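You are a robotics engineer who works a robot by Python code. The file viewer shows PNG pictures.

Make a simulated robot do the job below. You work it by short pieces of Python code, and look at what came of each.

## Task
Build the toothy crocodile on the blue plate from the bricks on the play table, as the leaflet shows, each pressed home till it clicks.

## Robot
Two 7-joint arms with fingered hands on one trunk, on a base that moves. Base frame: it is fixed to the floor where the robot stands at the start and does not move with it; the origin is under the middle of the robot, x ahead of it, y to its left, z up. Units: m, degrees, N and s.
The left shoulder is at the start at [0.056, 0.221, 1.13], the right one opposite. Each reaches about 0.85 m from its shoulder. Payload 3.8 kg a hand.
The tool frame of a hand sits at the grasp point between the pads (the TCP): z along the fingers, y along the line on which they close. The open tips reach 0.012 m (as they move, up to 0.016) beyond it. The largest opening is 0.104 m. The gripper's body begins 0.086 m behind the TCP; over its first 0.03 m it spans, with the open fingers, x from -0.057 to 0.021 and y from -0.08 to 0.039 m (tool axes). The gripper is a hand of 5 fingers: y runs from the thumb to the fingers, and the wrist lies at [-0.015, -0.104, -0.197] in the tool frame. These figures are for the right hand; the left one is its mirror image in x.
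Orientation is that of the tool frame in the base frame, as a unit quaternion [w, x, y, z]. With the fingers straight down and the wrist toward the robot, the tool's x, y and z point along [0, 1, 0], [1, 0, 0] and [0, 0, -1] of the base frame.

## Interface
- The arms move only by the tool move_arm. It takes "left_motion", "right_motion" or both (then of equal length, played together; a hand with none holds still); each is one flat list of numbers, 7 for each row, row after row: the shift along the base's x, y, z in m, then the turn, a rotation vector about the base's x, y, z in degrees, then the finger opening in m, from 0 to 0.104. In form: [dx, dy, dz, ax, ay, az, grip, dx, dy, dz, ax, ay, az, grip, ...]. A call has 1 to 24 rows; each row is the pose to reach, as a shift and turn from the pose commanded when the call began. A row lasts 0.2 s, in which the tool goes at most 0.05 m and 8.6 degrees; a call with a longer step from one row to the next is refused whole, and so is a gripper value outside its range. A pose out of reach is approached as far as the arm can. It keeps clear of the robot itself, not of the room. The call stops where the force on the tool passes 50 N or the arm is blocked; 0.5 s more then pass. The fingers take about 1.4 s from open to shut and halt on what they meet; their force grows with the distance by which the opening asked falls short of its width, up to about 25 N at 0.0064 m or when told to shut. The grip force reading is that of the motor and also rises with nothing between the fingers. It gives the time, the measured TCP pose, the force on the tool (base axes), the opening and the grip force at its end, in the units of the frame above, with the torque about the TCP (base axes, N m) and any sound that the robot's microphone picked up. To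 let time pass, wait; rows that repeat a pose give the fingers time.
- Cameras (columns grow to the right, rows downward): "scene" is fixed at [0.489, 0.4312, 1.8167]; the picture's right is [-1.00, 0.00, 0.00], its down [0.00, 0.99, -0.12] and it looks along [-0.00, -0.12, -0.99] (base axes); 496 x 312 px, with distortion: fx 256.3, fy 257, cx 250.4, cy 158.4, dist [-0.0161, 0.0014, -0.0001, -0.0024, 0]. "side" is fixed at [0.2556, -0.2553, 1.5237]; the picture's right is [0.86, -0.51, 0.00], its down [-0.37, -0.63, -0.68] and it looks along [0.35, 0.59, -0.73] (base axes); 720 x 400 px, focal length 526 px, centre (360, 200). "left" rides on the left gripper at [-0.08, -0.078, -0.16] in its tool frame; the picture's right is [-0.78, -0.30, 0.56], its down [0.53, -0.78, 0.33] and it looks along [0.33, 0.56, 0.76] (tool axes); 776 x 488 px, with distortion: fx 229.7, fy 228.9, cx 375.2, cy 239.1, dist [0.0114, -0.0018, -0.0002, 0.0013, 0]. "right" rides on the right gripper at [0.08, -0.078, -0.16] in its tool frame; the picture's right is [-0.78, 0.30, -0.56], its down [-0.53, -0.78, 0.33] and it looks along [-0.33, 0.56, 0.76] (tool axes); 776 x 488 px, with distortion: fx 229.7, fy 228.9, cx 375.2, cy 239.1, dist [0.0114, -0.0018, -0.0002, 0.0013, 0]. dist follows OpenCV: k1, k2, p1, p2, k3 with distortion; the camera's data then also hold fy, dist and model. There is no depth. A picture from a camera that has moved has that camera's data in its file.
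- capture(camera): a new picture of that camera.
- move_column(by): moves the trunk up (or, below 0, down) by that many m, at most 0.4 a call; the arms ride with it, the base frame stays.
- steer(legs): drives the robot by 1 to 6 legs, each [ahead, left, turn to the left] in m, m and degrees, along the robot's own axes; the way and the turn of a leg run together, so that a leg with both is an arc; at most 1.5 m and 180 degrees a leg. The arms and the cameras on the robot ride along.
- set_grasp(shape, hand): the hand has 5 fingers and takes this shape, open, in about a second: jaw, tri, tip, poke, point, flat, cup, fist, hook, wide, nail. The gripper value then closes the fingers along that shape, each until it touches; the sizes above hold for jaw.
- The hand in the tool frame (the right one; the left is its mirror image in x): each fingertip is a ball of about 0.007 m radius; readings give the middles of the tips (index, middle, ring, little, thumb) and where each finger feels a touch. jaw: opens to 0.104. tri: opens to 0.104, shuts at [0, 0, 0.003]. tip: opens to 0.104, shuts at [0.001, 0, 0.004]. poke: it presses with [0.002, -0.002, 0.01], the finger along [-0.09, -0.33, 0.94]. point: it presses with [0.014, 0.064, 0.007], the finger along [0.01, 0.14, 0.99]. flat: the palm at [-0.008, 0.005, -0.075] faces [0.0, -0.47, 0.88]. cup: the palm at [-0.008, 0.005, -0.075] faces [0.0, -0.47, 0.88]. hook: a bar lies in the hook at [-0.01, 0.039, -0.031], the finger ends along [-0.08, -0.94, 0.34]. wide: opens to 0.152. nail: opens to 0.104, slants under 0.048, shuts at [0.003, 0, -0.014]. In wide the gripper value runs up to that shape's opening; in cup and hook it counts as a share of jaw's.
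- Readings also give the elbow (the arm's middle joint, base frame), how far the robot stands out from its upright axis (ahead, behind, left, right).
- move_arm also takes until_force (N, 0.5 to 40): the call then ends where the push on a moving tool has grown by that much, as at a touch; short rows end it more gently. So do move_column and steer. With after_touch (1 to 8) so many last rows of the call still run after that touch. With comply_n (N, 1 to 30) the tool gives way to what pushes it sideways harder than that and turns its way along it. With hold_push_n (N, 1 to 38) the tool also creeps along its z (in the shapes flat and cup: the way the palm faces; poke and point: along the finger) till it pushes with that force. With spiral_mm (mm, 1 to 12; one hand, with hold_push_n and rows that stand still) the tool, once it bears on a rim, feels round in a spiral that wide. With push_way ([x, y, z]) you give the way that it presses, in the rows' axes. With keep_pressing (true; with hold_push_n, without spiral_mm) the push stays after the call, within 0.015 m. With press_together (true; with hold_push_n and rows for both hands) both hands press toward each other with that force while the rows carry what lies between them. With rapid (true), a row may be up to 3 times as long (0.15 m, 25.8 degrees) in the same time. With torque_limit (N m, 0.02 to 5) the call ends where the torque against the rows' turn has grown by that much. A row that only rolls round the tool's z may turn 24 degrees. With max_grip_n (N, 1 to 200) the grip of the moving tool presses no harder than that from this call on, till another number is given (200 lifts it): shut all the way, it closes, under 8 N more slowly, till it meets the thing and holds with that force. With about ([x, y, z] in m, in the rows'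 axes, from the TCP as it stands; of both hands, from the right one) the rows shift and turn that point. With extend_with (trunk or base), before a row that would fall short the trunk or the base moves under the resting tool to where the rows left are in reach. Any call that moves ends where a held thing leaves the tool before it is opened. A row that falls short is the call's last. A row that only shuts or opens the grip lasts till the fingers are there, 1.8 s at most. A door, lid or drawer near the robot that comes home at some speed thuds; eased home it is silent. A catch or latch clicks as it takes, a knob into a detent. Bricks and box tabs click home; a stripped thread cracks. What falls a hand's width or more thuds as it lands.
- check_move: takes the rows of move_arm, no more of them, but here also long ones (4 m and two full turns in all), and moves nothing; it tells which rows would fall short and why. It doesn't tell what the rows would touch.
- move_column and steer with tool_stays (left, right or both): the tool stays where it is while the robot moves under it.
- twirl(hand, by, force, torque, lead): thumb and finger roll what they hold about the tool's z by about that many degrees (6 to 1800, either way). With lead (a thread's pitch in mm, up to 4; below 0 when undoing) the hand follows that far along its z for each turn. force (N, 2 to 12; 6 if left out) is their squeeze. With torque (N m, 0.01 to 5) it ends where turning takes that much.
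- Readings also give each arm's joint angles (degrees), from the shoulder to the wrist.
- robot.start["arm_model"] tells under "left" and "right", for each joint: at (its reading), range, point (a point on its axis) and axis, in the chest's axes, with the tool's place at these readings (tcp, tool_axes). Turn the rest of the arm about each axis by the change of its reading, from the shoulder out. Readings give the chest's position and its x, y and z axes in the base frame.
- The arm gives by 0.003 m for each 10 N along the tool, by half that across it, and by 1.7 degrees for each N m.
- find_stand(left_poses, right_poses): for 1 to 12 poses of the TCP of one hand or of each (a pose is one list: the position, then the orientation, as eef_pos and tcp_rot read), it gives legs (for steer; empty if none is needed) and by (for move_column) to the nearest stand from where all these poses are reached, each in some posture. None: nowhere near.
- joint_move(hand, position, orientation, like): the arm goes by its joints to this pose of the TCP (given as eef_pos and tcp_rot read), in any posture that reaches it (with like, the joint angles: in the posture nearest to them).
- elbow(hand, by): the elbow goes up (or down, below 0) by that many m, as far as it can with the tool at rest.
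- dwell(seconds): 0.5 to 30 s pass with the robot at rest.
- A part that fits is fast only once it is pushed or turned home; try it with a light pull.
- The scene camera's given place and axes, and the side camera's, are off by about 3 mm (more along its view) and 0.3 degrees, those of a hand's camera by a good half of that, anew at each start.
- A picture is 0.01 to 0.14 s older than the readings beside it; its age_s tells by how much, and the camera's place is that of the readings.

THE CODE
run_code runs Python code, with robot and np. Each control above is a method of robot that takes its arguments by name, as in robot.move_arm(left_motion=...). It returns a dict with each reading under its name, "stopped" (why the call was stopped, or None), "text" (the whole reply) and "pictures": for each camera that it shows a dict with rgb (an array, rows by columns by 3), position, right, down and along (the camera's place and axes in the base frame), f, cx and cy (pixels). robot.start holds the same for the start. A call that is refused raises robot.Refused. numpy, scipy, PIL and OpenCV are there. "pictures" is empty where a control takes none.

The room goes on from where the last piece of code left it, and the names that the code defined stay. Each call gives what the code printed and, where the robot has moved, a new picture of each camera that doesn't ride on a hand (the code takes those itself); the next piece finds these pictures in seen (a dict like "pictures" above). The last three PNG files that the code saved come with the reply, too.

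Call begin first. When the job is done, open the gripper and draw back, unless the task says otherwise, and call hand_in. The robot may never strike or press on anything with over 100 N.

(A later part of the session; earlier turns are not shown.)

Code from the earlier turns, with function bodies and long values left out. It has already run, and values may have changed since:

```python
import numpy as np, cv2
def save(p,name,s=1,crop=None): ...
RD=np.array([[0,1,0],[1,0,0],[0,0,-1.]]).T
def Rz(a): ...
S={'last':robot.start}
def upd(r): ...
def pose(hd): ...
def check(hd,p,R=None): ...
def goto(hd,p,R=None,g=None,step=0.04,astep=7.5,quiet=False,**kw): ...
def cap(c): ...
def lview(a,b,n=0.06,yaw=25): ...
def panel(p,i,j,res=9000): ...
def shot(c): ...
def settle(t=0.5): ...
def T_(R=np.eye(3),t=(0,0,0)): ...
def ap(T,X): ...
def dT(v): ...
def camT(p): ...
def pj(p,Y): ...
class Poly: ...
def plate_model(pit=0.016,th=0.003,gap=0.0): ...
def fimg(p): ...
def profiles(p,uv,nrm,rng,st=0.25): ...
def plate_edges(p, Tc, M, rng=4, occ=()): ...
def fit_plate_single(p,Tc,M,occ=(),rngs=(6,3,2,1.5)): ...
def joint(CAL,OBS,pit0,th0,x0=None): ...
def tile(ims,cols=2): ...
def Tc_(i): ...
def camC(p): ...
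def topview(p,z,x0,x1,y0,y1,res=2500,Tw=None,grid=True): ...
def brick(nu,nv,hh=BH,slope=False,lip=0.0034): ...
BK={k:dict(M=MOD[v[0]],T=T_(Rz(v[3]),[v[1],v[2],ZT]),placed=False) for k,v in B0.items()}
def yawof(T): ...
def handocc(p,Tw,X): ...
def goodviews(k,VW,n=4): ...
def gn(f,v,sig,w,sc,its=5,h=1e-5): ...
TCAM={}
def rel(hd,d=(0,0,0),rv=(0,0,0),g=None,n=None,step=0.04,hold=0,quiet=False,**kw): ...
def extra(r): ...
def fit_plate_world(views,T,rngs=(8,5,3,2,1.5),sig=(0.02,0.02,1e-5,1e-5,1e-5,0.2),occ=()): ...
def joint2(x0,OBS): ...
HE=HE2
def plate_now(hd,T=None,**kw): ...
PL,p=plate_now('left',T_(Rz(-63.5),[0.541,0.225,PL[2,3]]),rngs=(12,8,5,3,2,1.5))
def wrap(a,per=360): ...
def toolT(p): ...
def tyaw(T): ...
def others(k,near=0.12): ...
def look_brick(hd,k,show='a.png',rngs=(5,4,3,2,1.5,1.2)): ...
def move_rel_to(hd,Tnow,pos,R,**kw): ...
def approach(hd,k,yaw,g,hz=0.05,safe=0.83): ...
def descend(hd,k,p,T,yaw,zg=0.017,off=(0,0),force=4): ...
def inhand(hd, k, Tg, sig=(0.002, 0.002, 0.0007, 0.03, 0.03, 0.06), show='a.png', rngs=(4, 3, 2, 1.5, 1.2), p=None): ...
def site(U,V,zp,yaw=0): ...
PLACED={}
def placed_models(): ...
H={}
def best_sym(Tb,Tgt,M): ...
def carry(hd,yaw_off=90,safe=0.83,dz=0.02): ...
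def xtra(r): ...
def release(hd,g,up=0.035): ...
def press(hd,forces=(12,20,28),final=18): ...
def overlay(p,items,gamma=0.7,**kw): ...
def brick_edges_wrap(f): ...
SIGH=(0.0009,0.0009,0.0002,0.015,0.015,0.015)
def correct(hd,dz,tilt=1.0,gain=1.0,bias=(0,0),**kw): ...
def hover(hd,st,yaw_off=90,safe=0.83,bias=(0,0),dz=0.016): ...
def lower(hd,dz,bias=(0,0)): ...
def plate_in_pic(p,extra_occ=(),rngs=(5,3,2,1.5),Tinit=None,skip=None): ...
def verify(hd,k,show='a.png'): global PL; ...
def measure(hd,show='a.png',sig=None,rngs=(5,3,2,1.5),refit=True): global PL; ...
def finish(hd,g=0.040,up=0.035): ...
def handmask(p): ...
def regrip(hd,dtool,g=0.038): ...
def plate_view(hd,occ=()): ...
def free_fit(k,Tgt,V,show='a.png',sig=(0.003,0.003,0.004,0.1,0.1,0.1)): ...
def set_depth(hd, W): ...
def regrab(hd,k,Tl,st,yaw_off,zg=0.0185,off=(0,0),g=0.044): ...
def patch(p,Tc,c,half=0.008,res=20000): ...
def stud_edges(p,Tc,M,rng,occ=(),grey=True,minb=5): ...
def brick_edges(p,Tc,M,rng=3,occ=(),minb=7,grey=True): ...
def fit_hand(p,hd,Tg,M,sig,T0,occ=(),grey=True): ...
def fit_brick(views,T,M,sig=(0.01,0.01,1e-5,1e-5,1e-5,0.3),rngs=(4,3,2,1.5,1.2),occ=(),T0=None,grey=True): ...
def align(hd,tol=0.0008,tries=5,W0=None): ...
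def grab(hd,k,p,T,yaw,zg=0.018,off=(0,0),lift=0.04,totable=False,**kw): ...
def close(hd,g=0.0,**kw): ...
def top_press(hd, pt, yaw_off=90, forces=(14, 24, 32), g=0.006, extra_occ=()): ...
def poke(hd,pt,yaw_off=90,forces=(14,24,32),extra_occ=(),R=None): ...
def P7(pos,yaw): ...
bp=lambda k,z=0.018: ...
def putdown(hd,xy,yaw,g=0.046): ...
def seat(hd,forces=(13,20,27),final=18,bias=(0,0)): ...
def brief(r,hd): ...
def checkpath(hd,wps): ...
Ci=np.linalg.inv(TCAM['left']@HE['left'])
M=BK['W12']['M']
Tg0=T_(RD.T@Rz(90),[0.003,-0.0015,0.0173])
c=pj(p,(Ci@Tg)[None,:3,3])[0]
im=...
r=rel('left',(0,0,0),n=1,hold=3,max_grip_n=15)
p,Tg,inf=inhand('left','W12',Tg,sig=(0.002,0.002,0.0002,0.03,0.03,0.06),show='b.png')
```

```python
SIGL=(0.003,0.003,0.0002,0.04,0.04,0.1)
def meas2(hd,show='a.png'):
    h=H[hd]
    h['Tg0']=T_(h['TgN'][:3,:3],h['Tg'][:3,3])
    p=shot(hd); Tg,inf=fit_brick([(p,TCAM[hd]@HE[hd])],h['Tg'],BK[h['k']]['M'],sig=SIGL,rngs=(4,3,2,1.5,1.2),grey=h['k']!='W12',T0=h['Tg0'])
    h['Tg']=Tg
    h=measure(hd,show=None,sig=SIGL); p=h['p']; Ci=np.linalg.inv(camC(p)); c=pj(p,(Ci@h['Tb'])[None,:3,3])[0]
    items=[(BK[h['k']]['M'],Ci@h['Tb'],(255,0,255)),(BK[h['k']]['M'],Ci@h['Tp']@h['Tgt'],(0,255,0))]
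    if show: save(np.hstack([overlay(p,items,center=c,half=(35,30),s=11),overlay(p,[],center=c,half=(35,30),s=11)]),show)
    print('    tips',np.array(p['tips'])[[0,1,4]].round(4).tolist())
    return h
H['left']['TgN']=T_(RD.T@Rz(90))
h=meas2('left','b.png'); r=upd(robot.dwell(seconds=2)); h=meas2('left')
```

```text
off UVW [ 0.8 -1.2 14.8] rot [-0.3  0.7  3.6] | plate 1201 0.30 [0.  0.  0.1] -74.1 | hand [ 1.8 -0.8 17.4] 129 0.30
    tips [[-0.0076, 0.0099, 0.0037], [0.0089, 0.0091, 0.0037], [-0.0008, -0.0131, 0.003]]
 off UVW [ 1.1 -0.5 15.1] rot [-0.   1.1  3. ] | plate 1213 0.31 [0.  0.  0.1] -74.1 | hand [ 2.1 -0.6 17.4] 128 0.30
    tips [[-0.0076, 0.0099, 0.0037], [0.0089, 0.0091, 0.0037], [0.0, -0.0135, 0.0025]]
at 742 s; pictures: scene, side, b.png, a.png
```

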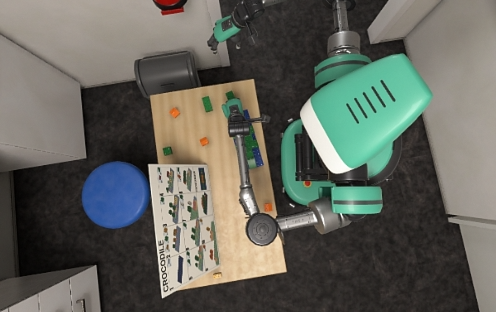

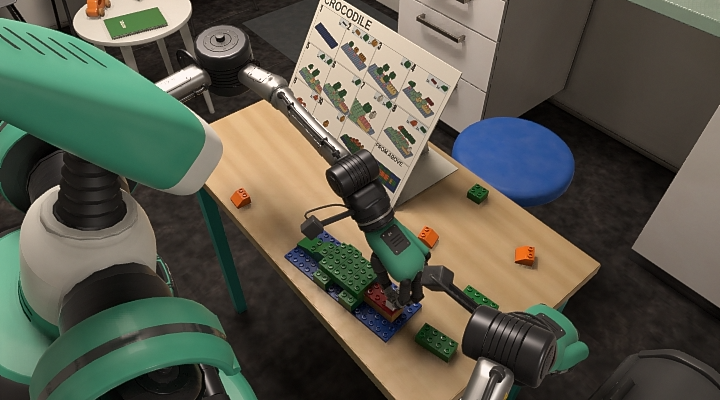

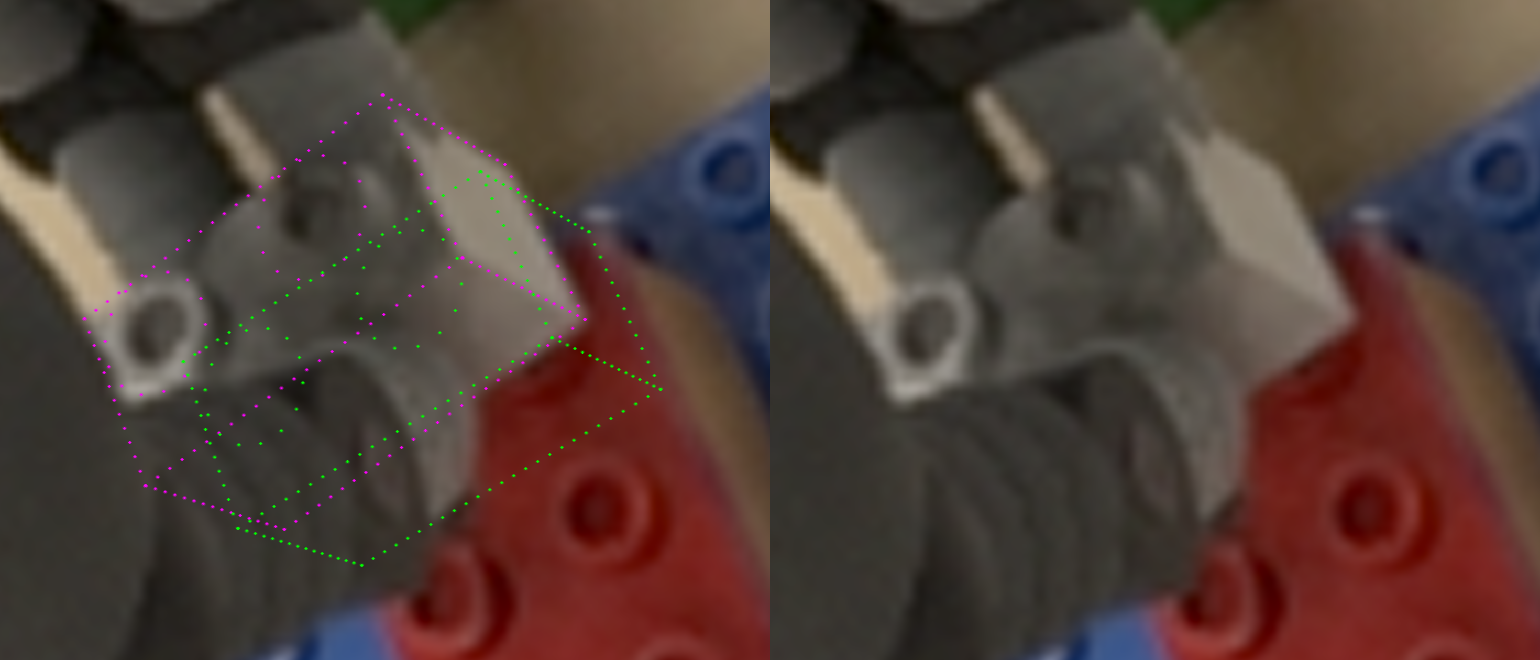

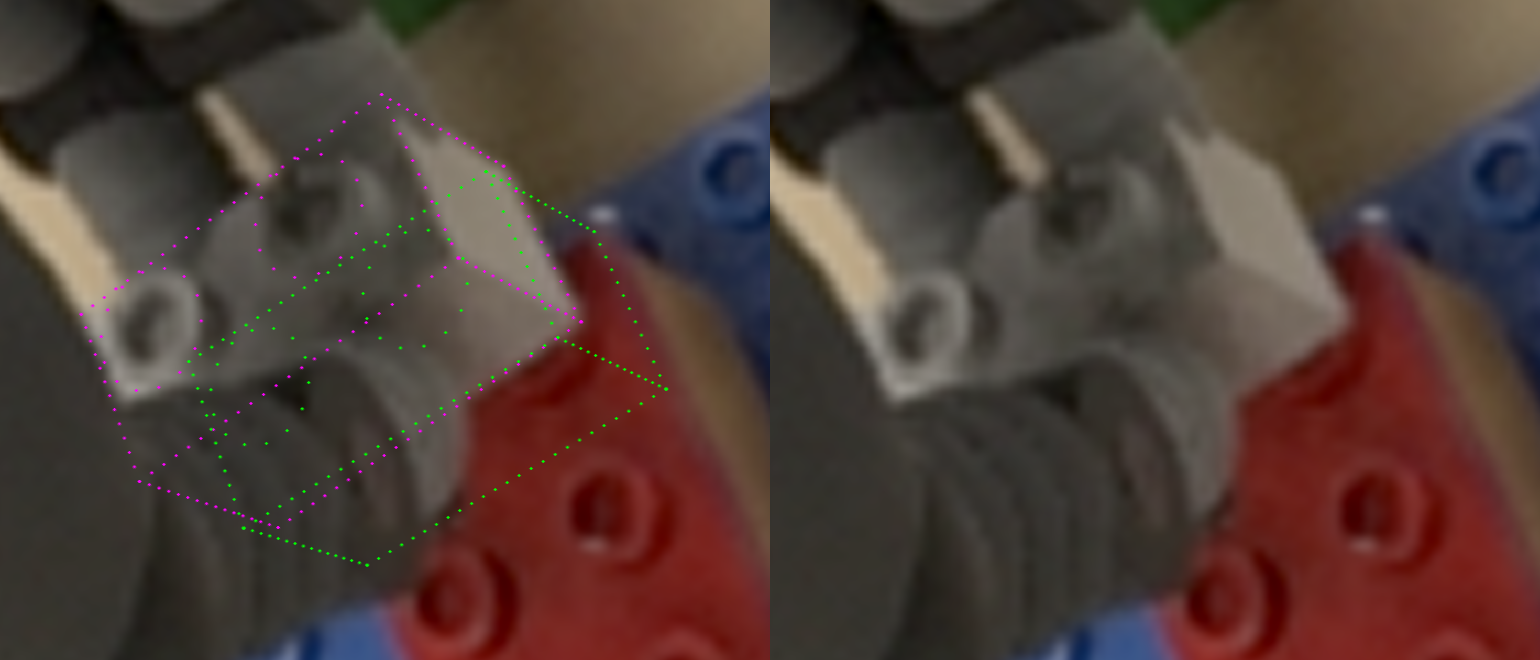

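```python
hd='left'
correct(hd,0.0075,tilt=0.5,quiet=True,step=0.004,until_force=3); settle(); h=meas2(hd,None)
for i in range(2):
    if np.linalg.norm(h['d'][:2])>0.0009 or abs(h['rv'][2])>2:
        correct(hd,0.007,tilt=0.0,gain=0.8,quiet=True,until_force=3); settle(); h=meas2(hd,None)
r=rel(hd,(0,0,-0.008),n=8,until_force=2.5); settle(); h=meas2(hd); print(S['last'].get('left_touch'))
```

```text
off UVW [-1.1  0.7  8. ] rot [-0.3  0.6 -0.2] | plate 1188 0.31 [-0.3  0.3 -1.4] -74.0 | hand [ 2.  -0.6 17.4] 131 0.27
    tips [[-0.0076, 0.0099, 0.0037], [0.0089, 0.0091, 0.0037], [0.0, -0.0135, 0.0025]]
 off UVW [-0.1  0.3  7. ] rot [-0.2  0.5 -0.3] | plate 1146 0.31 [-0.8 -0.5 -1. ] -74.0 | hand [ 2.1 -0.5 17.4] 127 0.25
    tips [[-0.0076, 0.0099, 0.0037], [0.0089, 0.0091, 0.0037], [0.0, -0.0135, 0.0025]]
left t 746.1 stop stopped in row 5 (left hand): the force on the tool changed  pos [0.5432, 0.122, 0.7748] yaw -78.7 F [-0.6, -0.1, 0.4] open 0.009 gf 14.7 elbow z 1.0033
 off UVW [-0.4  1.1  4.1] rot [-0.1  0.7 -1.9] | plate 1167 0.31 [ 1.9  0.4 -1. ] -74.0 | hand [ 2.9 -0.4 17.4] 128 0.26
    tips [[-0.0071, 0.0099, 0.0029], [0.0086, 0.0102, 0.0034], [0.001, -0.013, 0.0019]]
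[[-0.0063, 0.0093, 0.0034], [0.0075, 0.007, 0.0069], None, None, [0.0022, -0.0077, 0.0031]]
at 747 s; pictures: scene, side, a.png
```

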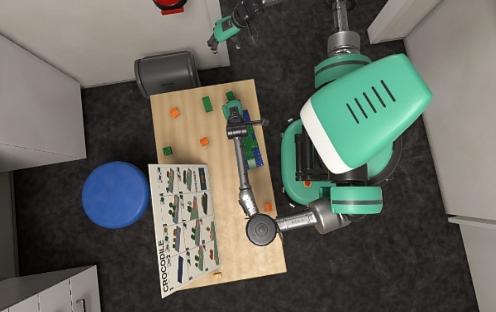

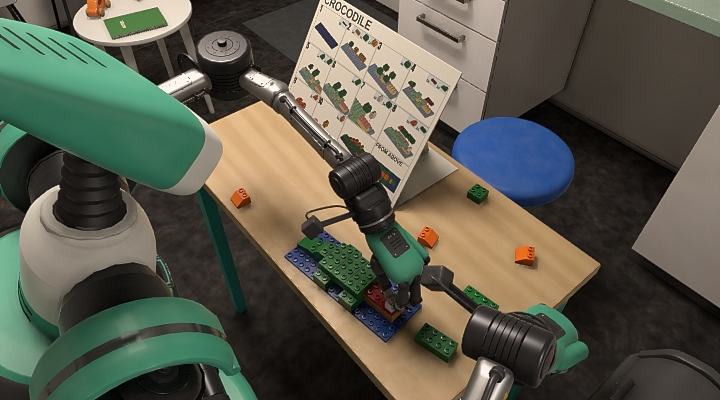

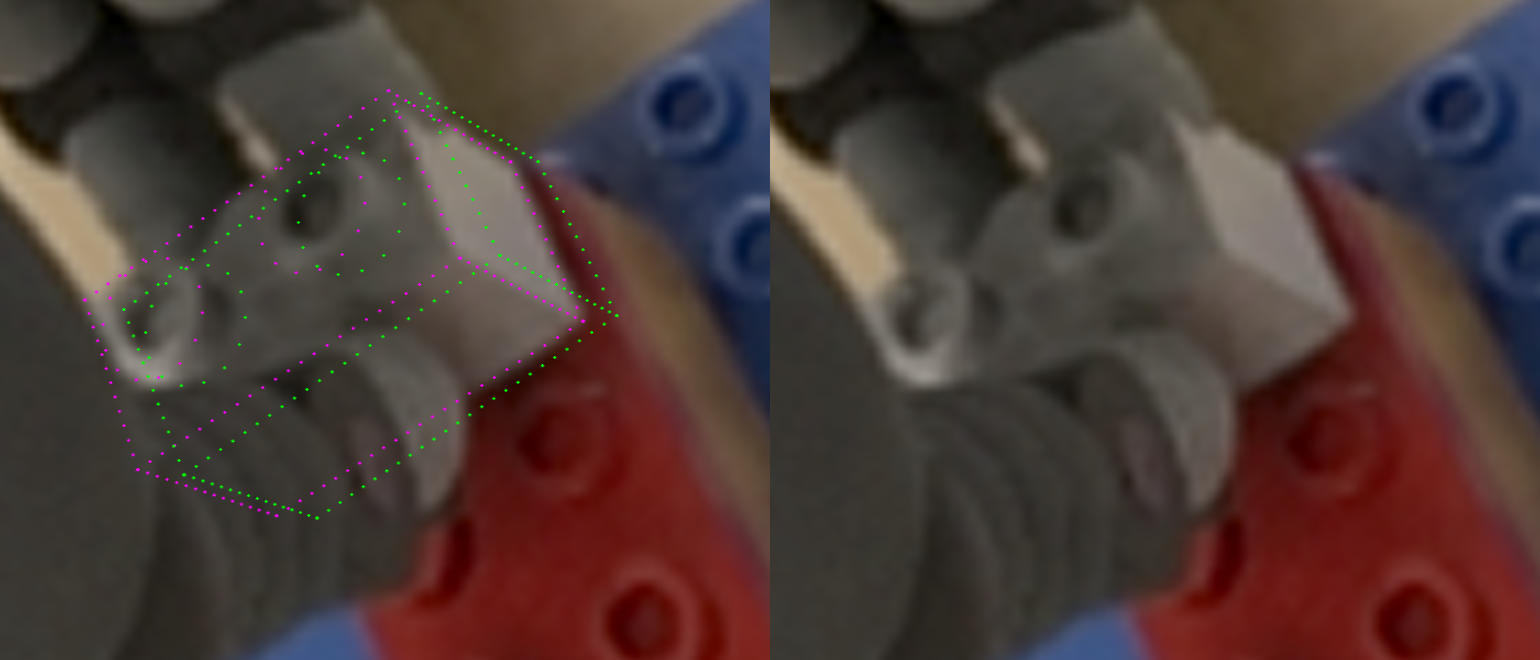

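```python
def align2(hd,tol=0.0008,tries=5,W0=0.0044):
    h=H[hd]
    for i in range(tries):
        d=h['d']
        if (np.linalg.norm(d[:2])<tol and abs(h['rv'][2])<2) or (d[2]<W0-0.0012 and np.linalg.norm(d[:2])<0.0014): return True
        correct(hd,d[2],tilt=0.0,gain=0.8,quiet=True); rel(hd,(0,0,0),n=3,hold_push_n=2,quiet=True)
        h=meas2(hd)
    return False
ok=align2(hd); print(ok)
```

```text
off UVW [-0.2  0.2  4. ] rot [-0.1  0.4 -1.4] | plate 1139 0.30 [-1.4 -1.1 -0.9] -74.0 | hand [ 2.7 -0.3 17.4] 120 0.21
    tips [[-0.0071, 0.0099, 0.0029], [0.0086, 0.0101, 0.004], [0.001, -0.013, 0.0019]]
True
at 748 s; pictures: scene, side, a.png
```

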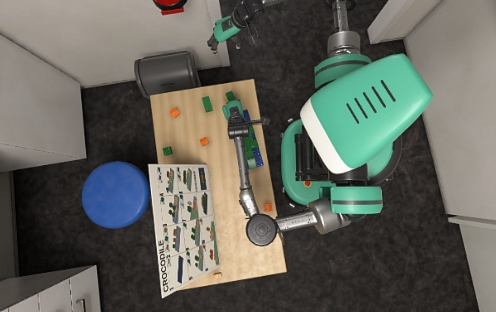

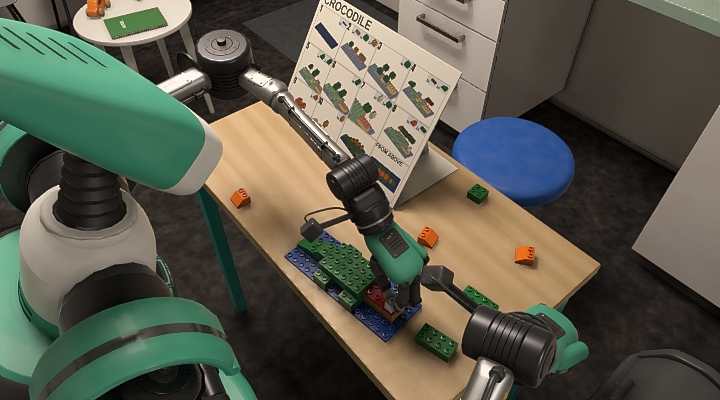

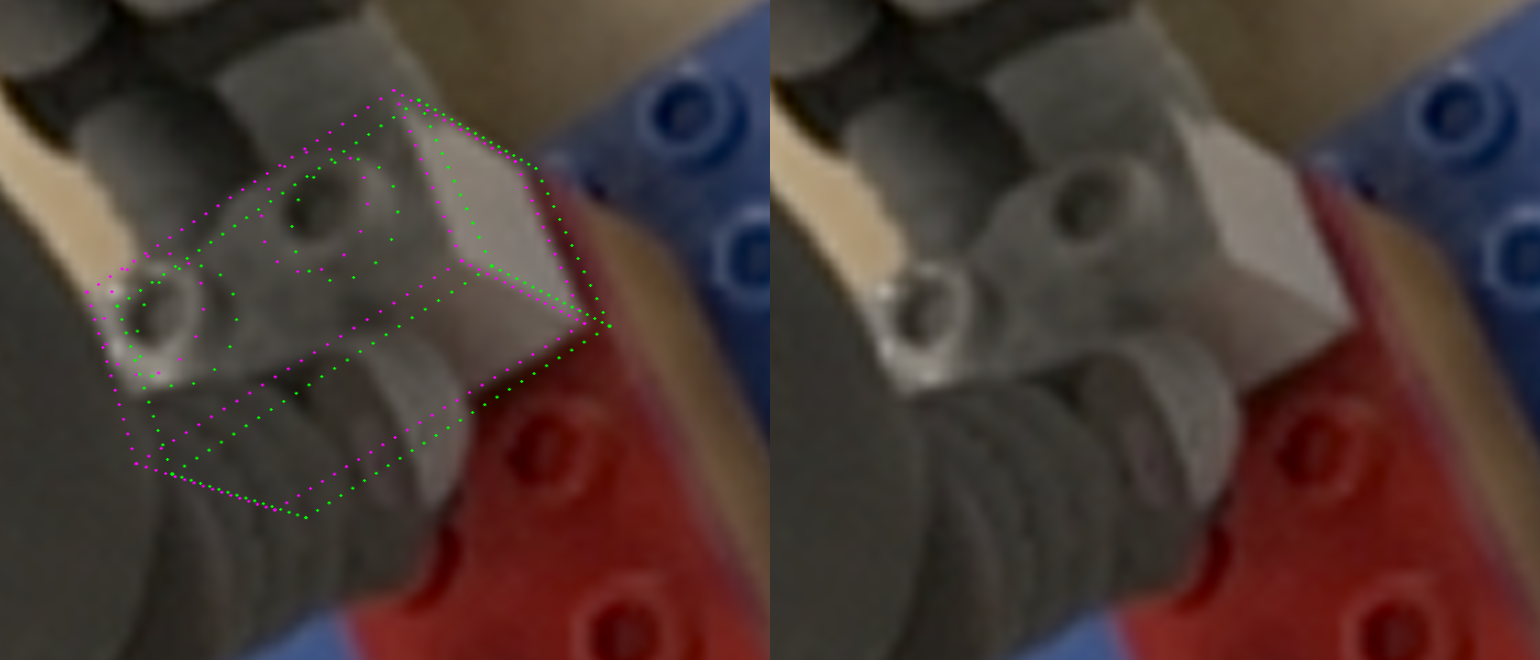

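```python
def press2(hd,forces=(5,9,13),final=12):
    for F in forces:
        r=rel(hd,(0,0,0),n=8,hold_push_n=F); print('   heard:',r.get('heard'),'moment',r[hd+'_moment'])
        if r.get('heard'):
            if final>F: r=rel(hd,(0,0,0),n=6,hold_push_n=final); print('   heard:',r.get('heard'))
            meas2(hd); return True
        h=meas2(hd)
        if h['d'][2]>0.0036: print('still on top of the studs'); break
    rel(hd,(0,0,0),n=5,hold_push_n=2,quiet=True); return False
ok=press2(hd); print(ok)
```

```text
left t 749.8 stop  pos [0.5419, 0.122, 0.7731] yaw -77.0 F [0.4, 0.8, 4.7] open 0.0097 gf 15.0 elbow z 1.0048
   heard: None moment [-0.02, -0.01, -0.02]
 off UVW [-0.   0.2  3.8] rot [-0.2  0.3  0.1] | plate 1184 0.30 [-0.1  0.1 -0.8] -74.0 | hand [ 2.5 -0.4 17.4] 129 0.28
    tips [[-0.0071, 0.0099, 0.0029], [0.0086, 0.0101, 0.004], [0.001, -0.013, 0.0019]]
still on top of the studs
False
at 751 s; pictures: scene, side, a.png
```

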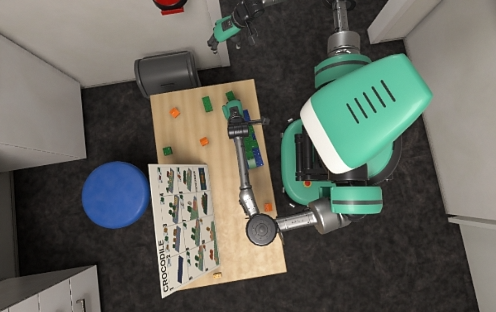

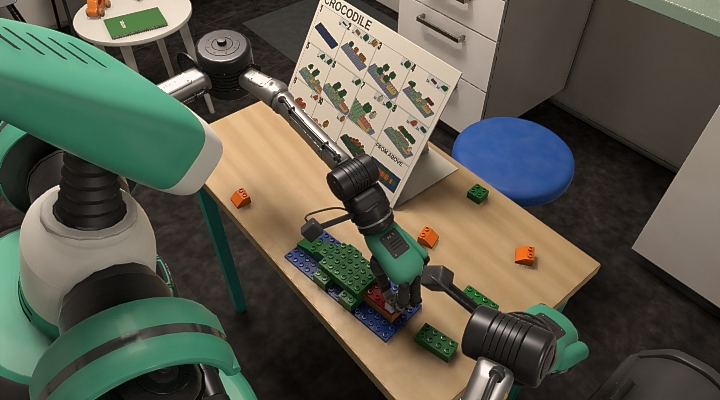

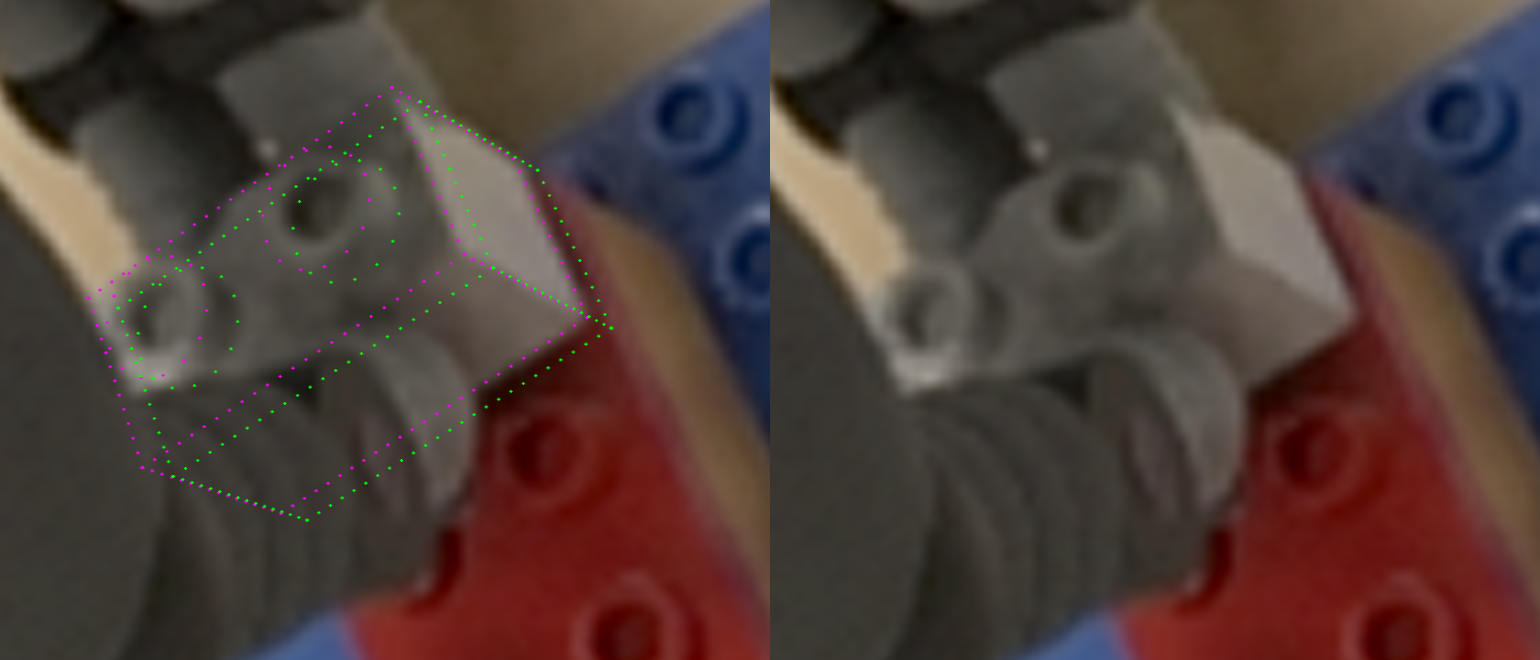

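```python
ok=press2(hd,(9,13)); print(ok)
```

```text
left t 752.8 stop  pos [0.5424, 0.1221, 0.7718] yaw -76.8 F [0.9, 2.1, 8.1] open 0.0104 gf 15.0 elbow z 1.0073
   heard: None moment [-0.01, -0.03, -0.02]
 off UVW [0.5 0.4 3.1] rot [-0.2 -0.3  0. ] | plate 1165 0.31 [ 0.7  0.3 -0.4] -74.0 | hand [ 2.4 -0.2 17.4] 138 0.30
    tips [[-0.0079, 0.0105, 0.0033], [0.0086, 0.0101, 0.004], [0.0005, -0.0133, 0.0025]]
left t 754.6 stop  pos [0.5424, 0.1208, 0.7731] yaw -76.8 F [0.5, 2.8, 13.3] open 0.0094 gf 15.0 elbow z 1.0031
   heard: None moment [0.0, -0.01, 0.0]
 off UVW [0.9 0.6 2.5] rot [-0.4 -0.9 -0.2] | plate 1147 0.30 [ 0.8  0.7 -0.1] -74.1 | hand [ 2.5  0.1 17.4] 132 0.28
    tips [[-0.0089, 0.0101, 0.0028], [0.0086, 0.0101, 0.004], [0.0005, -0.0133, 0.0025]]
False
at 756 s; pictures: scene, side, a.png
```

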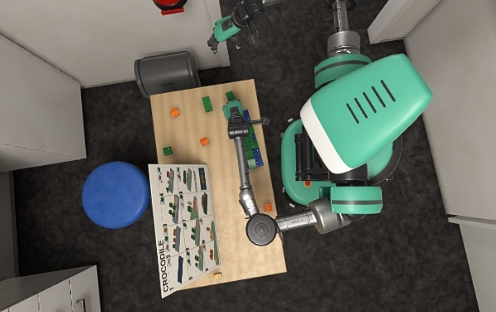

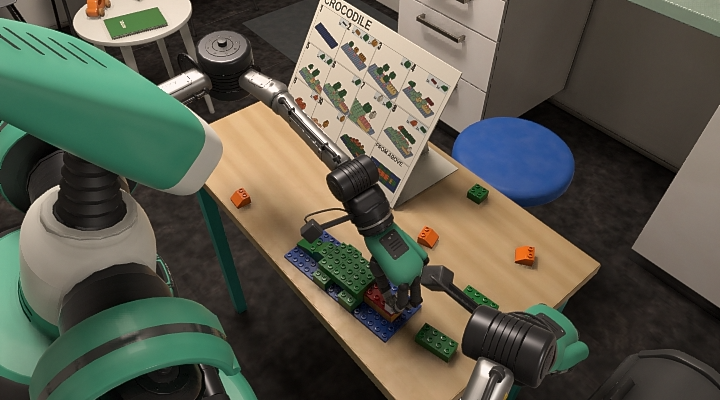

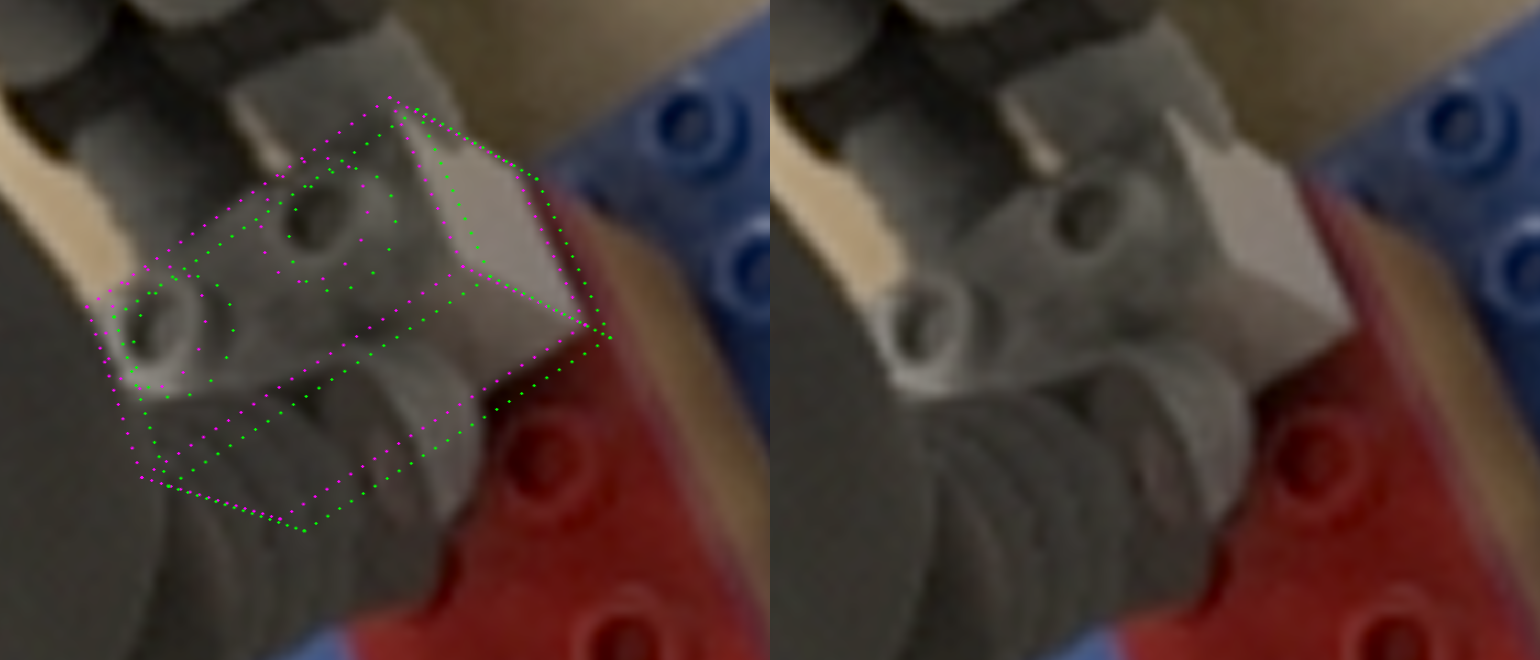

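```python
h=meas2(hd,None); p=h['p']; Ci=np.linalg.inv(camC(p)); c=pj(p,(Ci@h['Tb'])[None,:3,3])[0]+[15,12]
items=[(BK['W12']['M'],Ci@h['Tb'],(255,0,255)),(BK['R24']['M'],Ci@h['Tp']@PLACED['R24'],(0,255,255)),(BK['Y24']['M'],Ci@h['Tp']@PLACED['Y24'],(255,255,0))]
save(np.hstack([overlay(p,items[:2],center=c,half=(43,45),s=9),overlay(p,[],center=c,half=(43,45),s=9)]),'a.png')
```

```text
off UVW [1.2 0.4 2.1] rot [0.7 0.2 0.8] | plate 1178 0.32 [-1.3  1.2 -2. ] -74.2 | hand [ 2.6  0.3 17.5] 138 0.29
    tips [[-0.0081, 0.0094, 0.0039], [0.0096, 0.0105, 0.0036], [0.0004, -0.0122, 0.0016]]
at 756 s; pictures: a.png
```

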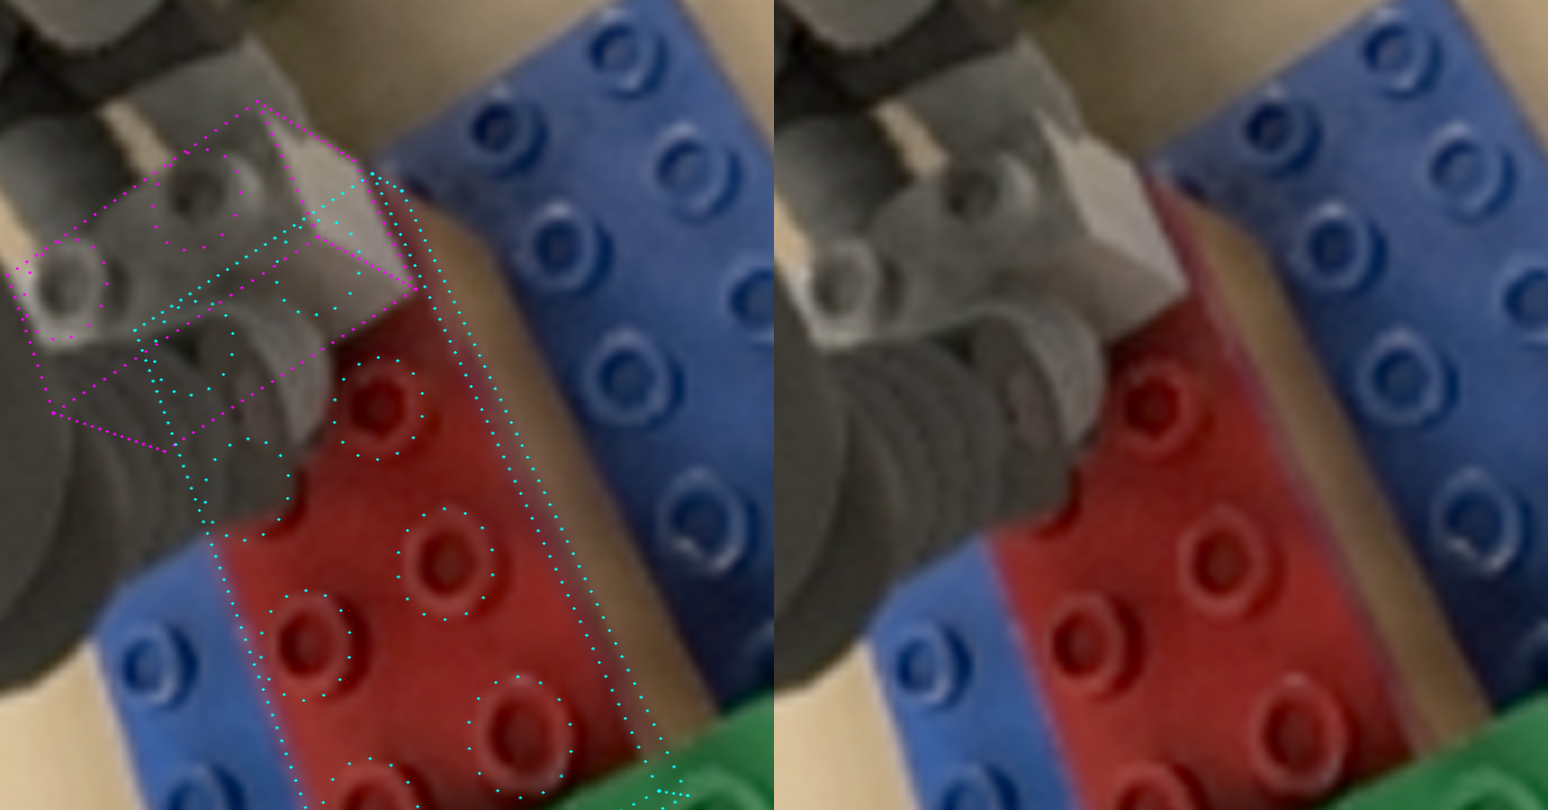

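```python
print(check('right',[0.56,-0.055,0.80],Rz(0)@RD))
goto('right',[0.56,-0.055,0.80],Rz(0)@RD,step=0.02); settle()
Tw=np.linalg.inv(h['Tp'])@h['Tb']
pr,Tcr=plate_view('right',[(BK['W12']['M'],Tw)])
pl,Tcl=plate_view('left',[(BK['W12']['M'],Tw)])
save(pr,'b.png',2)
Tgt=h['Tgt'].copy(); T0=Tgt.copy(); T0[2,3]+=0.0035
T=free_fit('W12',T0,[(pl,Tcl),(pr,Tcr)]); print((T-Tgt)[:3,3]*1000)
```

```text
every row is in reach
right fingertips at the last pose, as now bent (base frame): [[0.602, -0.046, 0.796], [0.602, -0.063, 0.796], [0.553, -0.08, 0.855], [0.551, -0.091, 0.862], [0.517, -0.055, 0.797]]
right t 757.4 stop  pos [0.5603, -0.056, 0.8006] yaw 0.2 F [-0.3, -0.8, 0.4] open 0.0695 gf 0.0 elbow z 1.0087
right plate [ 0.4 -0.2 -0.2] -74.08 214 0.38
left plate [ 0.1  0.  -2.1] -74.15 1149 0.30
W12 off UVW [ 0.02 -0.05 -0.51] rot [0.4 1.5 1. ] 229 0.29 [0.14 0.24 0.21]
[ 0.02036666 -0.04726457  2.98848674]
at 758 s; pictures: scene, side, b.png, a.png
```

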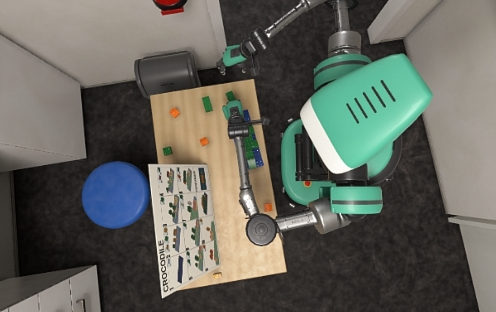

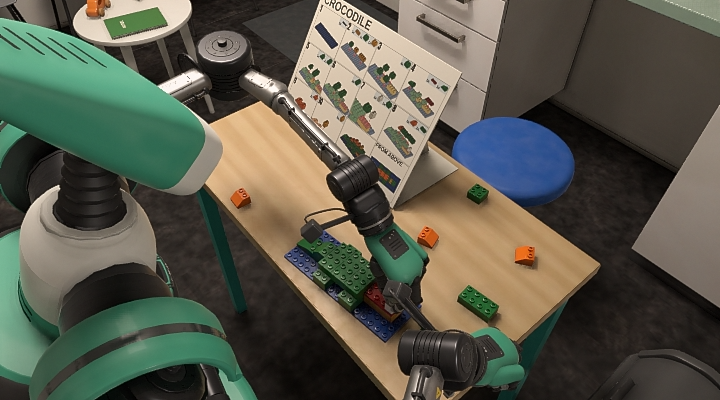

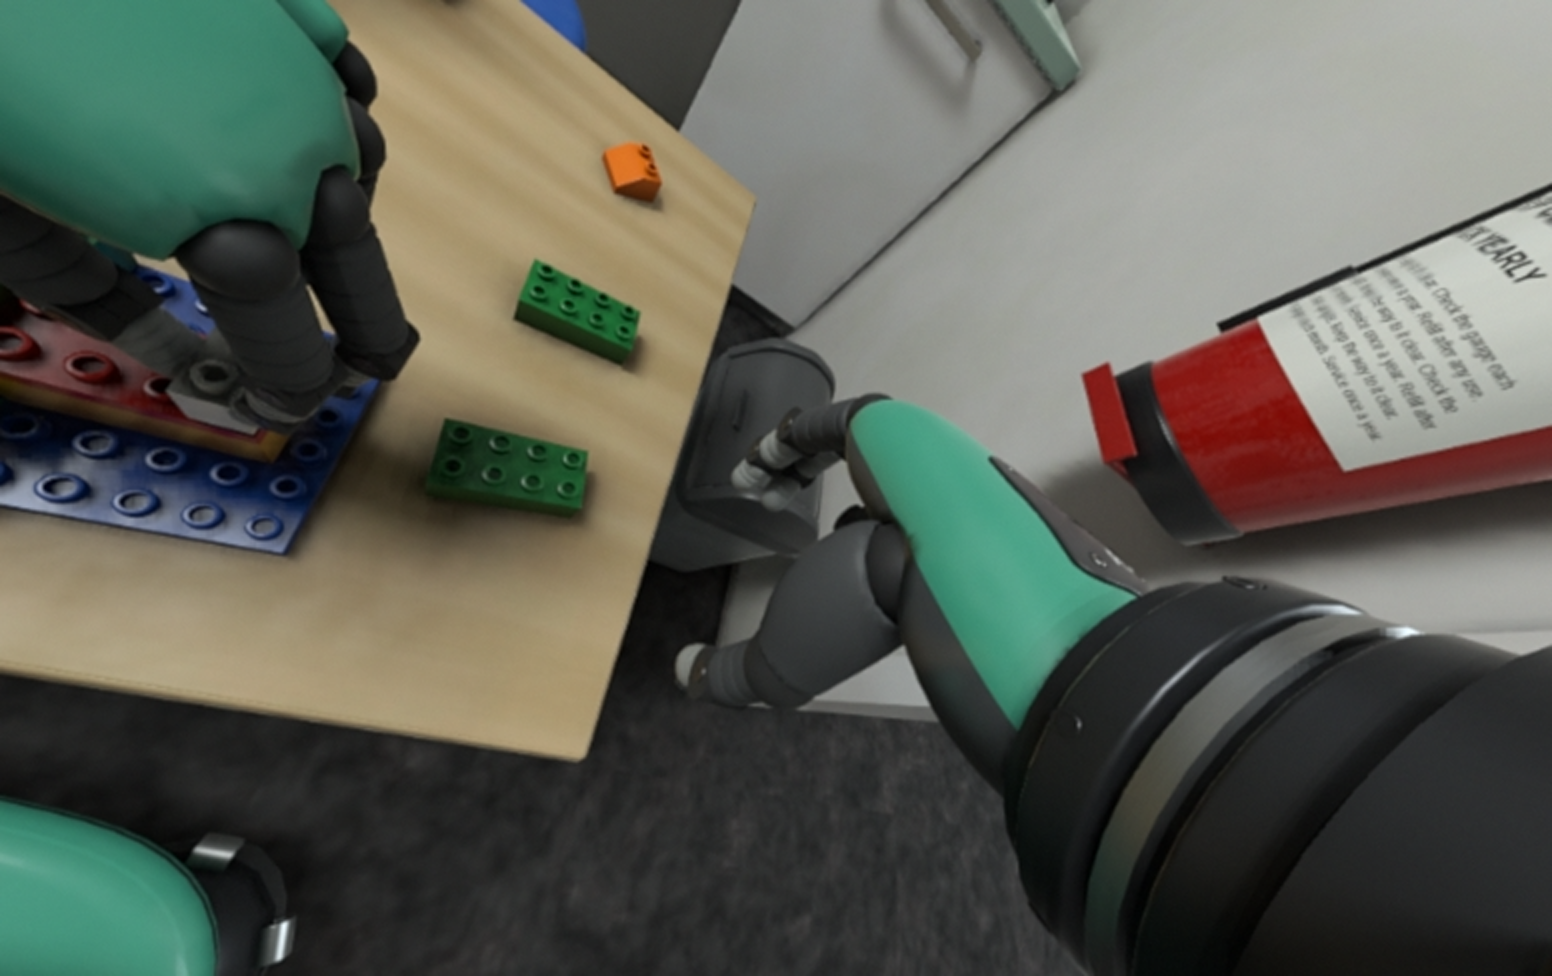

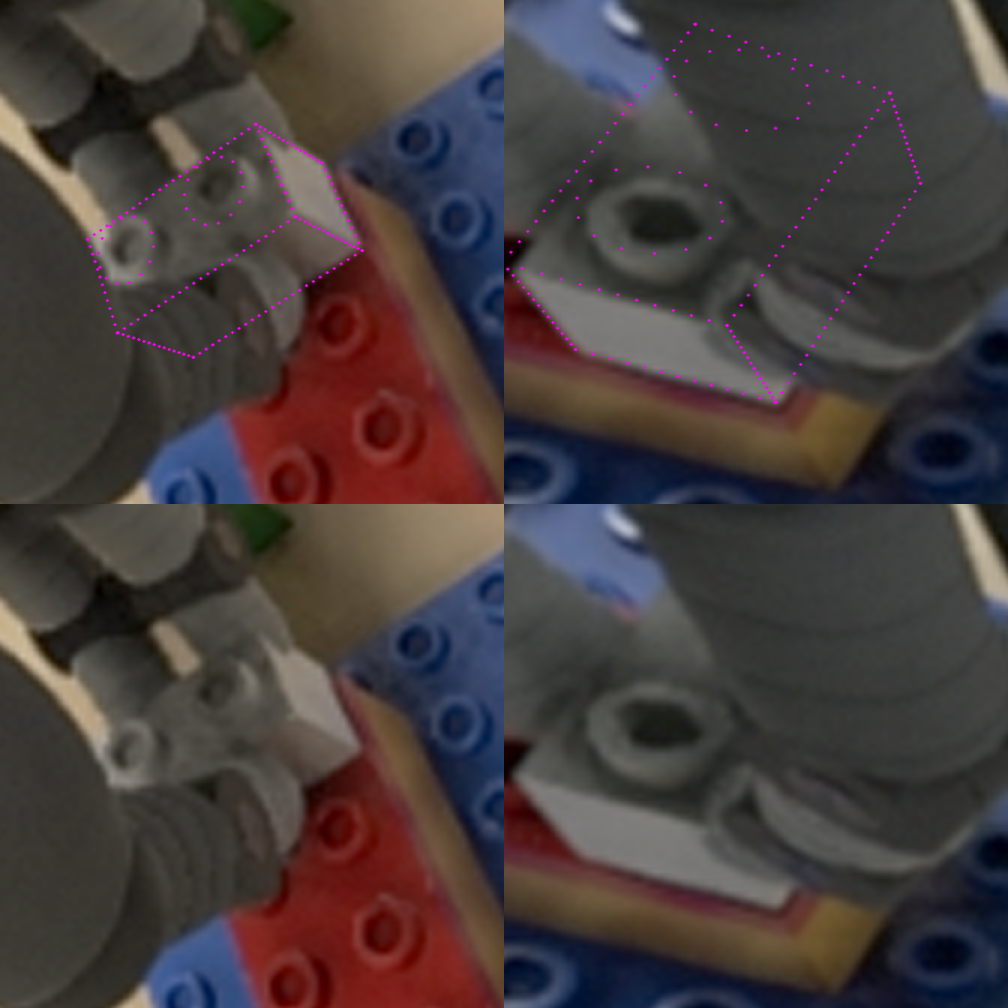

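```python
r=rel(hd,(0,0,0),n=4,hold_push_n=3,max_grip_n=22); print(r['left_fingertips'],r.get('left_touch'))
for F in (16,21):
    r=rel(hd,(0,0,0),n=8,hold_push_n=F); print('   heard:',r.get('heard'),'moment',r[hd+'_moment'],r.get('left_touch'))
    pr,Tcr=plate_view('right',[(BK['W12']['M'],Tw)]); pl,Tcl=plate_view('left',[(BK['W12']['M'],Tw)])
    T0=Tgt.copy(); T0[2,3]+=0.0 if r.get('heard') else 0.0025
    T=free_fit('W12',T0,[(pl,Tcl),(pr,Tcr)]); print((T-Tgt)[:3,3]*1000)
    if r.get('heard'): break
r=rel(hd,(0,0,0),n=5,hold_push_n=2,quiet=True)
```

```text
left t 758.9 stop  pos [0.5407, 0.1216, 0.7714] yaw -77.1 F [0.5, -0.2, 2.8] open 0.0085 gf 22.0 elbow z 1.0048
[[-0.0066, 0.0107, 0.0027], [0.0092, 0.0101, 0.0039], [0.0249, -0.0039, -0.066], [0.0365, -0.0045, -0.0708], [-0.0004, -0.0117, 0.001]] [[-0.007, 0.0086, 0.0035], [0.0069, 0.0078, 0.0084], None, None, [0.0001, -0.0073, 0.0031]]
left t 760.7 stop  pos [0.5411, 0.1212, 0.7679] yaw -76.8 F [-1.1, 3.3, 14.0] open 0.0085 gf 21.6 elbow z 1.0019
   heard: None moment [0.07, 0.02, 0.05] [[-0.0086, 0.009, 0.0032], [0.0056, 0.008, 0.0084], None, None, [-0.0008, -0.0086, 0.0036]]
right plate [0.8 2.1 0.1] -74.27 195 0.44
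left plate [-1.7 -1.5  0.3] -74.10 1126 0.31
W12 off UVW [ 0.14 -0.15 -1.72] rot [-0.1  3.1  0. ] 203 0.29 [0.15 0.23 0.22]
[ 0.1350951  -0.15110581  0.77564467]
left t 762.5 stop  pos [0.5414, 0.1214, 0.7675] yaw -76.9 F [1.0, 4.6, 21.0] open 0.009 gf 21.8 elbow z 1.0019
   heard: None moment [0.08, 0.03, 0.01] [[-0.0076, 0.009, 0.0037], [0.0026, 0.0084, 0.0094], None, None, [0.0001, -0.0096, 0.0044]]
right plate [0.8 2.  0.1] -74.29 202 0.43
left plate [-0.9 -0.9 -1.1] -74.26 1145 0.32
W12 off UVW [ 0.07 -0.14 -2.04] rot [-0.3  3.2  0. ] 213 0.28 [0.14 0.23 0.22]
[ 0.06735298 -0.13744971  0.45995165]
at 764 s; pictures: scene, side, a.png
```

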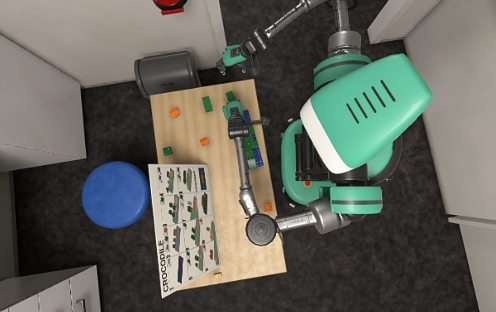

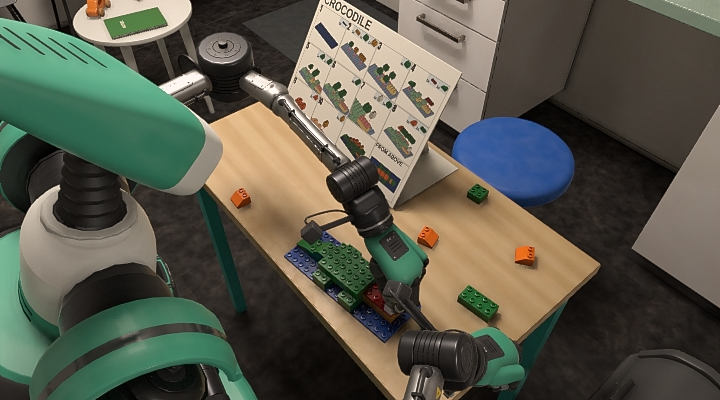

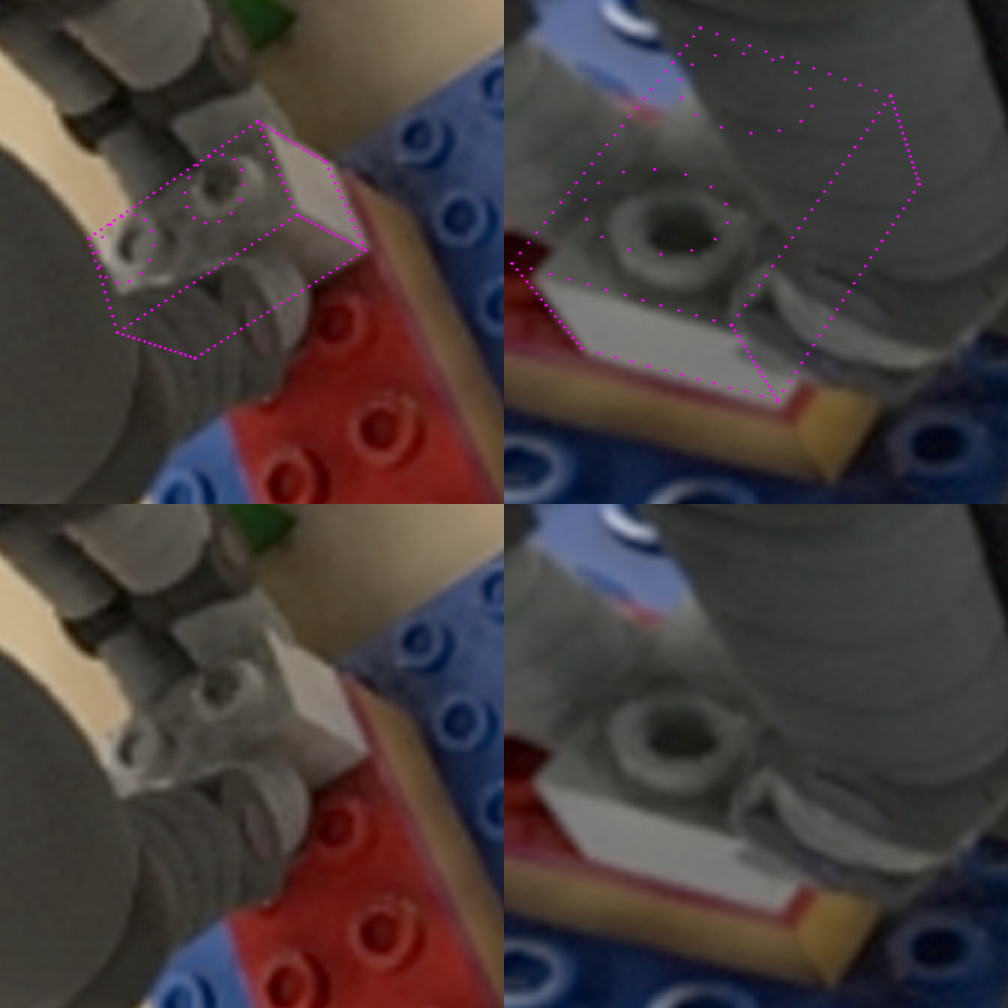

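```python
print(S['last'].get('heard'))
def two():
    pr,Tcr=plate_view('right',[(BK['W12']['M'],Tgt)]); pl,Tcl=plate_view('left',[(BK['W12']['M'],Tgt)])
    T=free_fit('W12',Tgt,[(pl,Tcl),(pr,Tcr)]); return T
T=two()
dU=-0.0022*PL[:3,0]
r=rel(hd,dU,n=4,hold=5,hold_push_n=16); print('   heard:',r.get('heard'),'moment',r[hd+'_moment'],r.get('left_touch'))
T=two()
r=rel(hd,(0,0,0),n=5,hold_push_n=2); print(r.get('heard'))
```

```text
None
right plate [1.5 0.3 0.1] -74.72 185 0.40
left plate [ 0.2 -0.7 -0.8] -74.44 1120 0.29
W12 off UVW [ 0.14 -0.09  0.5 ] rot [-0.3  3.  -0.4] 226 0.28 [0.14 0.23 0.21]
left t 765.7 stop  pos [0.5409, 0.1224, 0.767] yaw -77.0 F [-0.3, 1.9, 14.7] open 0.0091 gf 21.9 elbow z 1.0017
   heard: None moment [0.04, 0.02, 0.02] [[-0.0086, 0.0091, 0.0026], [0.0039, 0.0079, 0.0076], None, None, [-0.0008, -0.0083, 0.0034]]
right plate [-0.5  0.4 -0. ] -74.41 204 0.32
left plate [-1.5 -1.  -1.2] -74.52 1130 0.32
W12 off UVW [-0.01 -0.16  0.38] rot [-0.3  3.  -0.6] 218 0.29 [0.14 0.23 0.21]
left t 766.9 stop  pos [0.5404, 0.1222, 0.7682] yaw -76.9 F [-1.5, 0.1, 2.3] open 0.009 gf 22.3 elbow z 0.9988
None
at 767 s; pictures: scene, side, a.png
```

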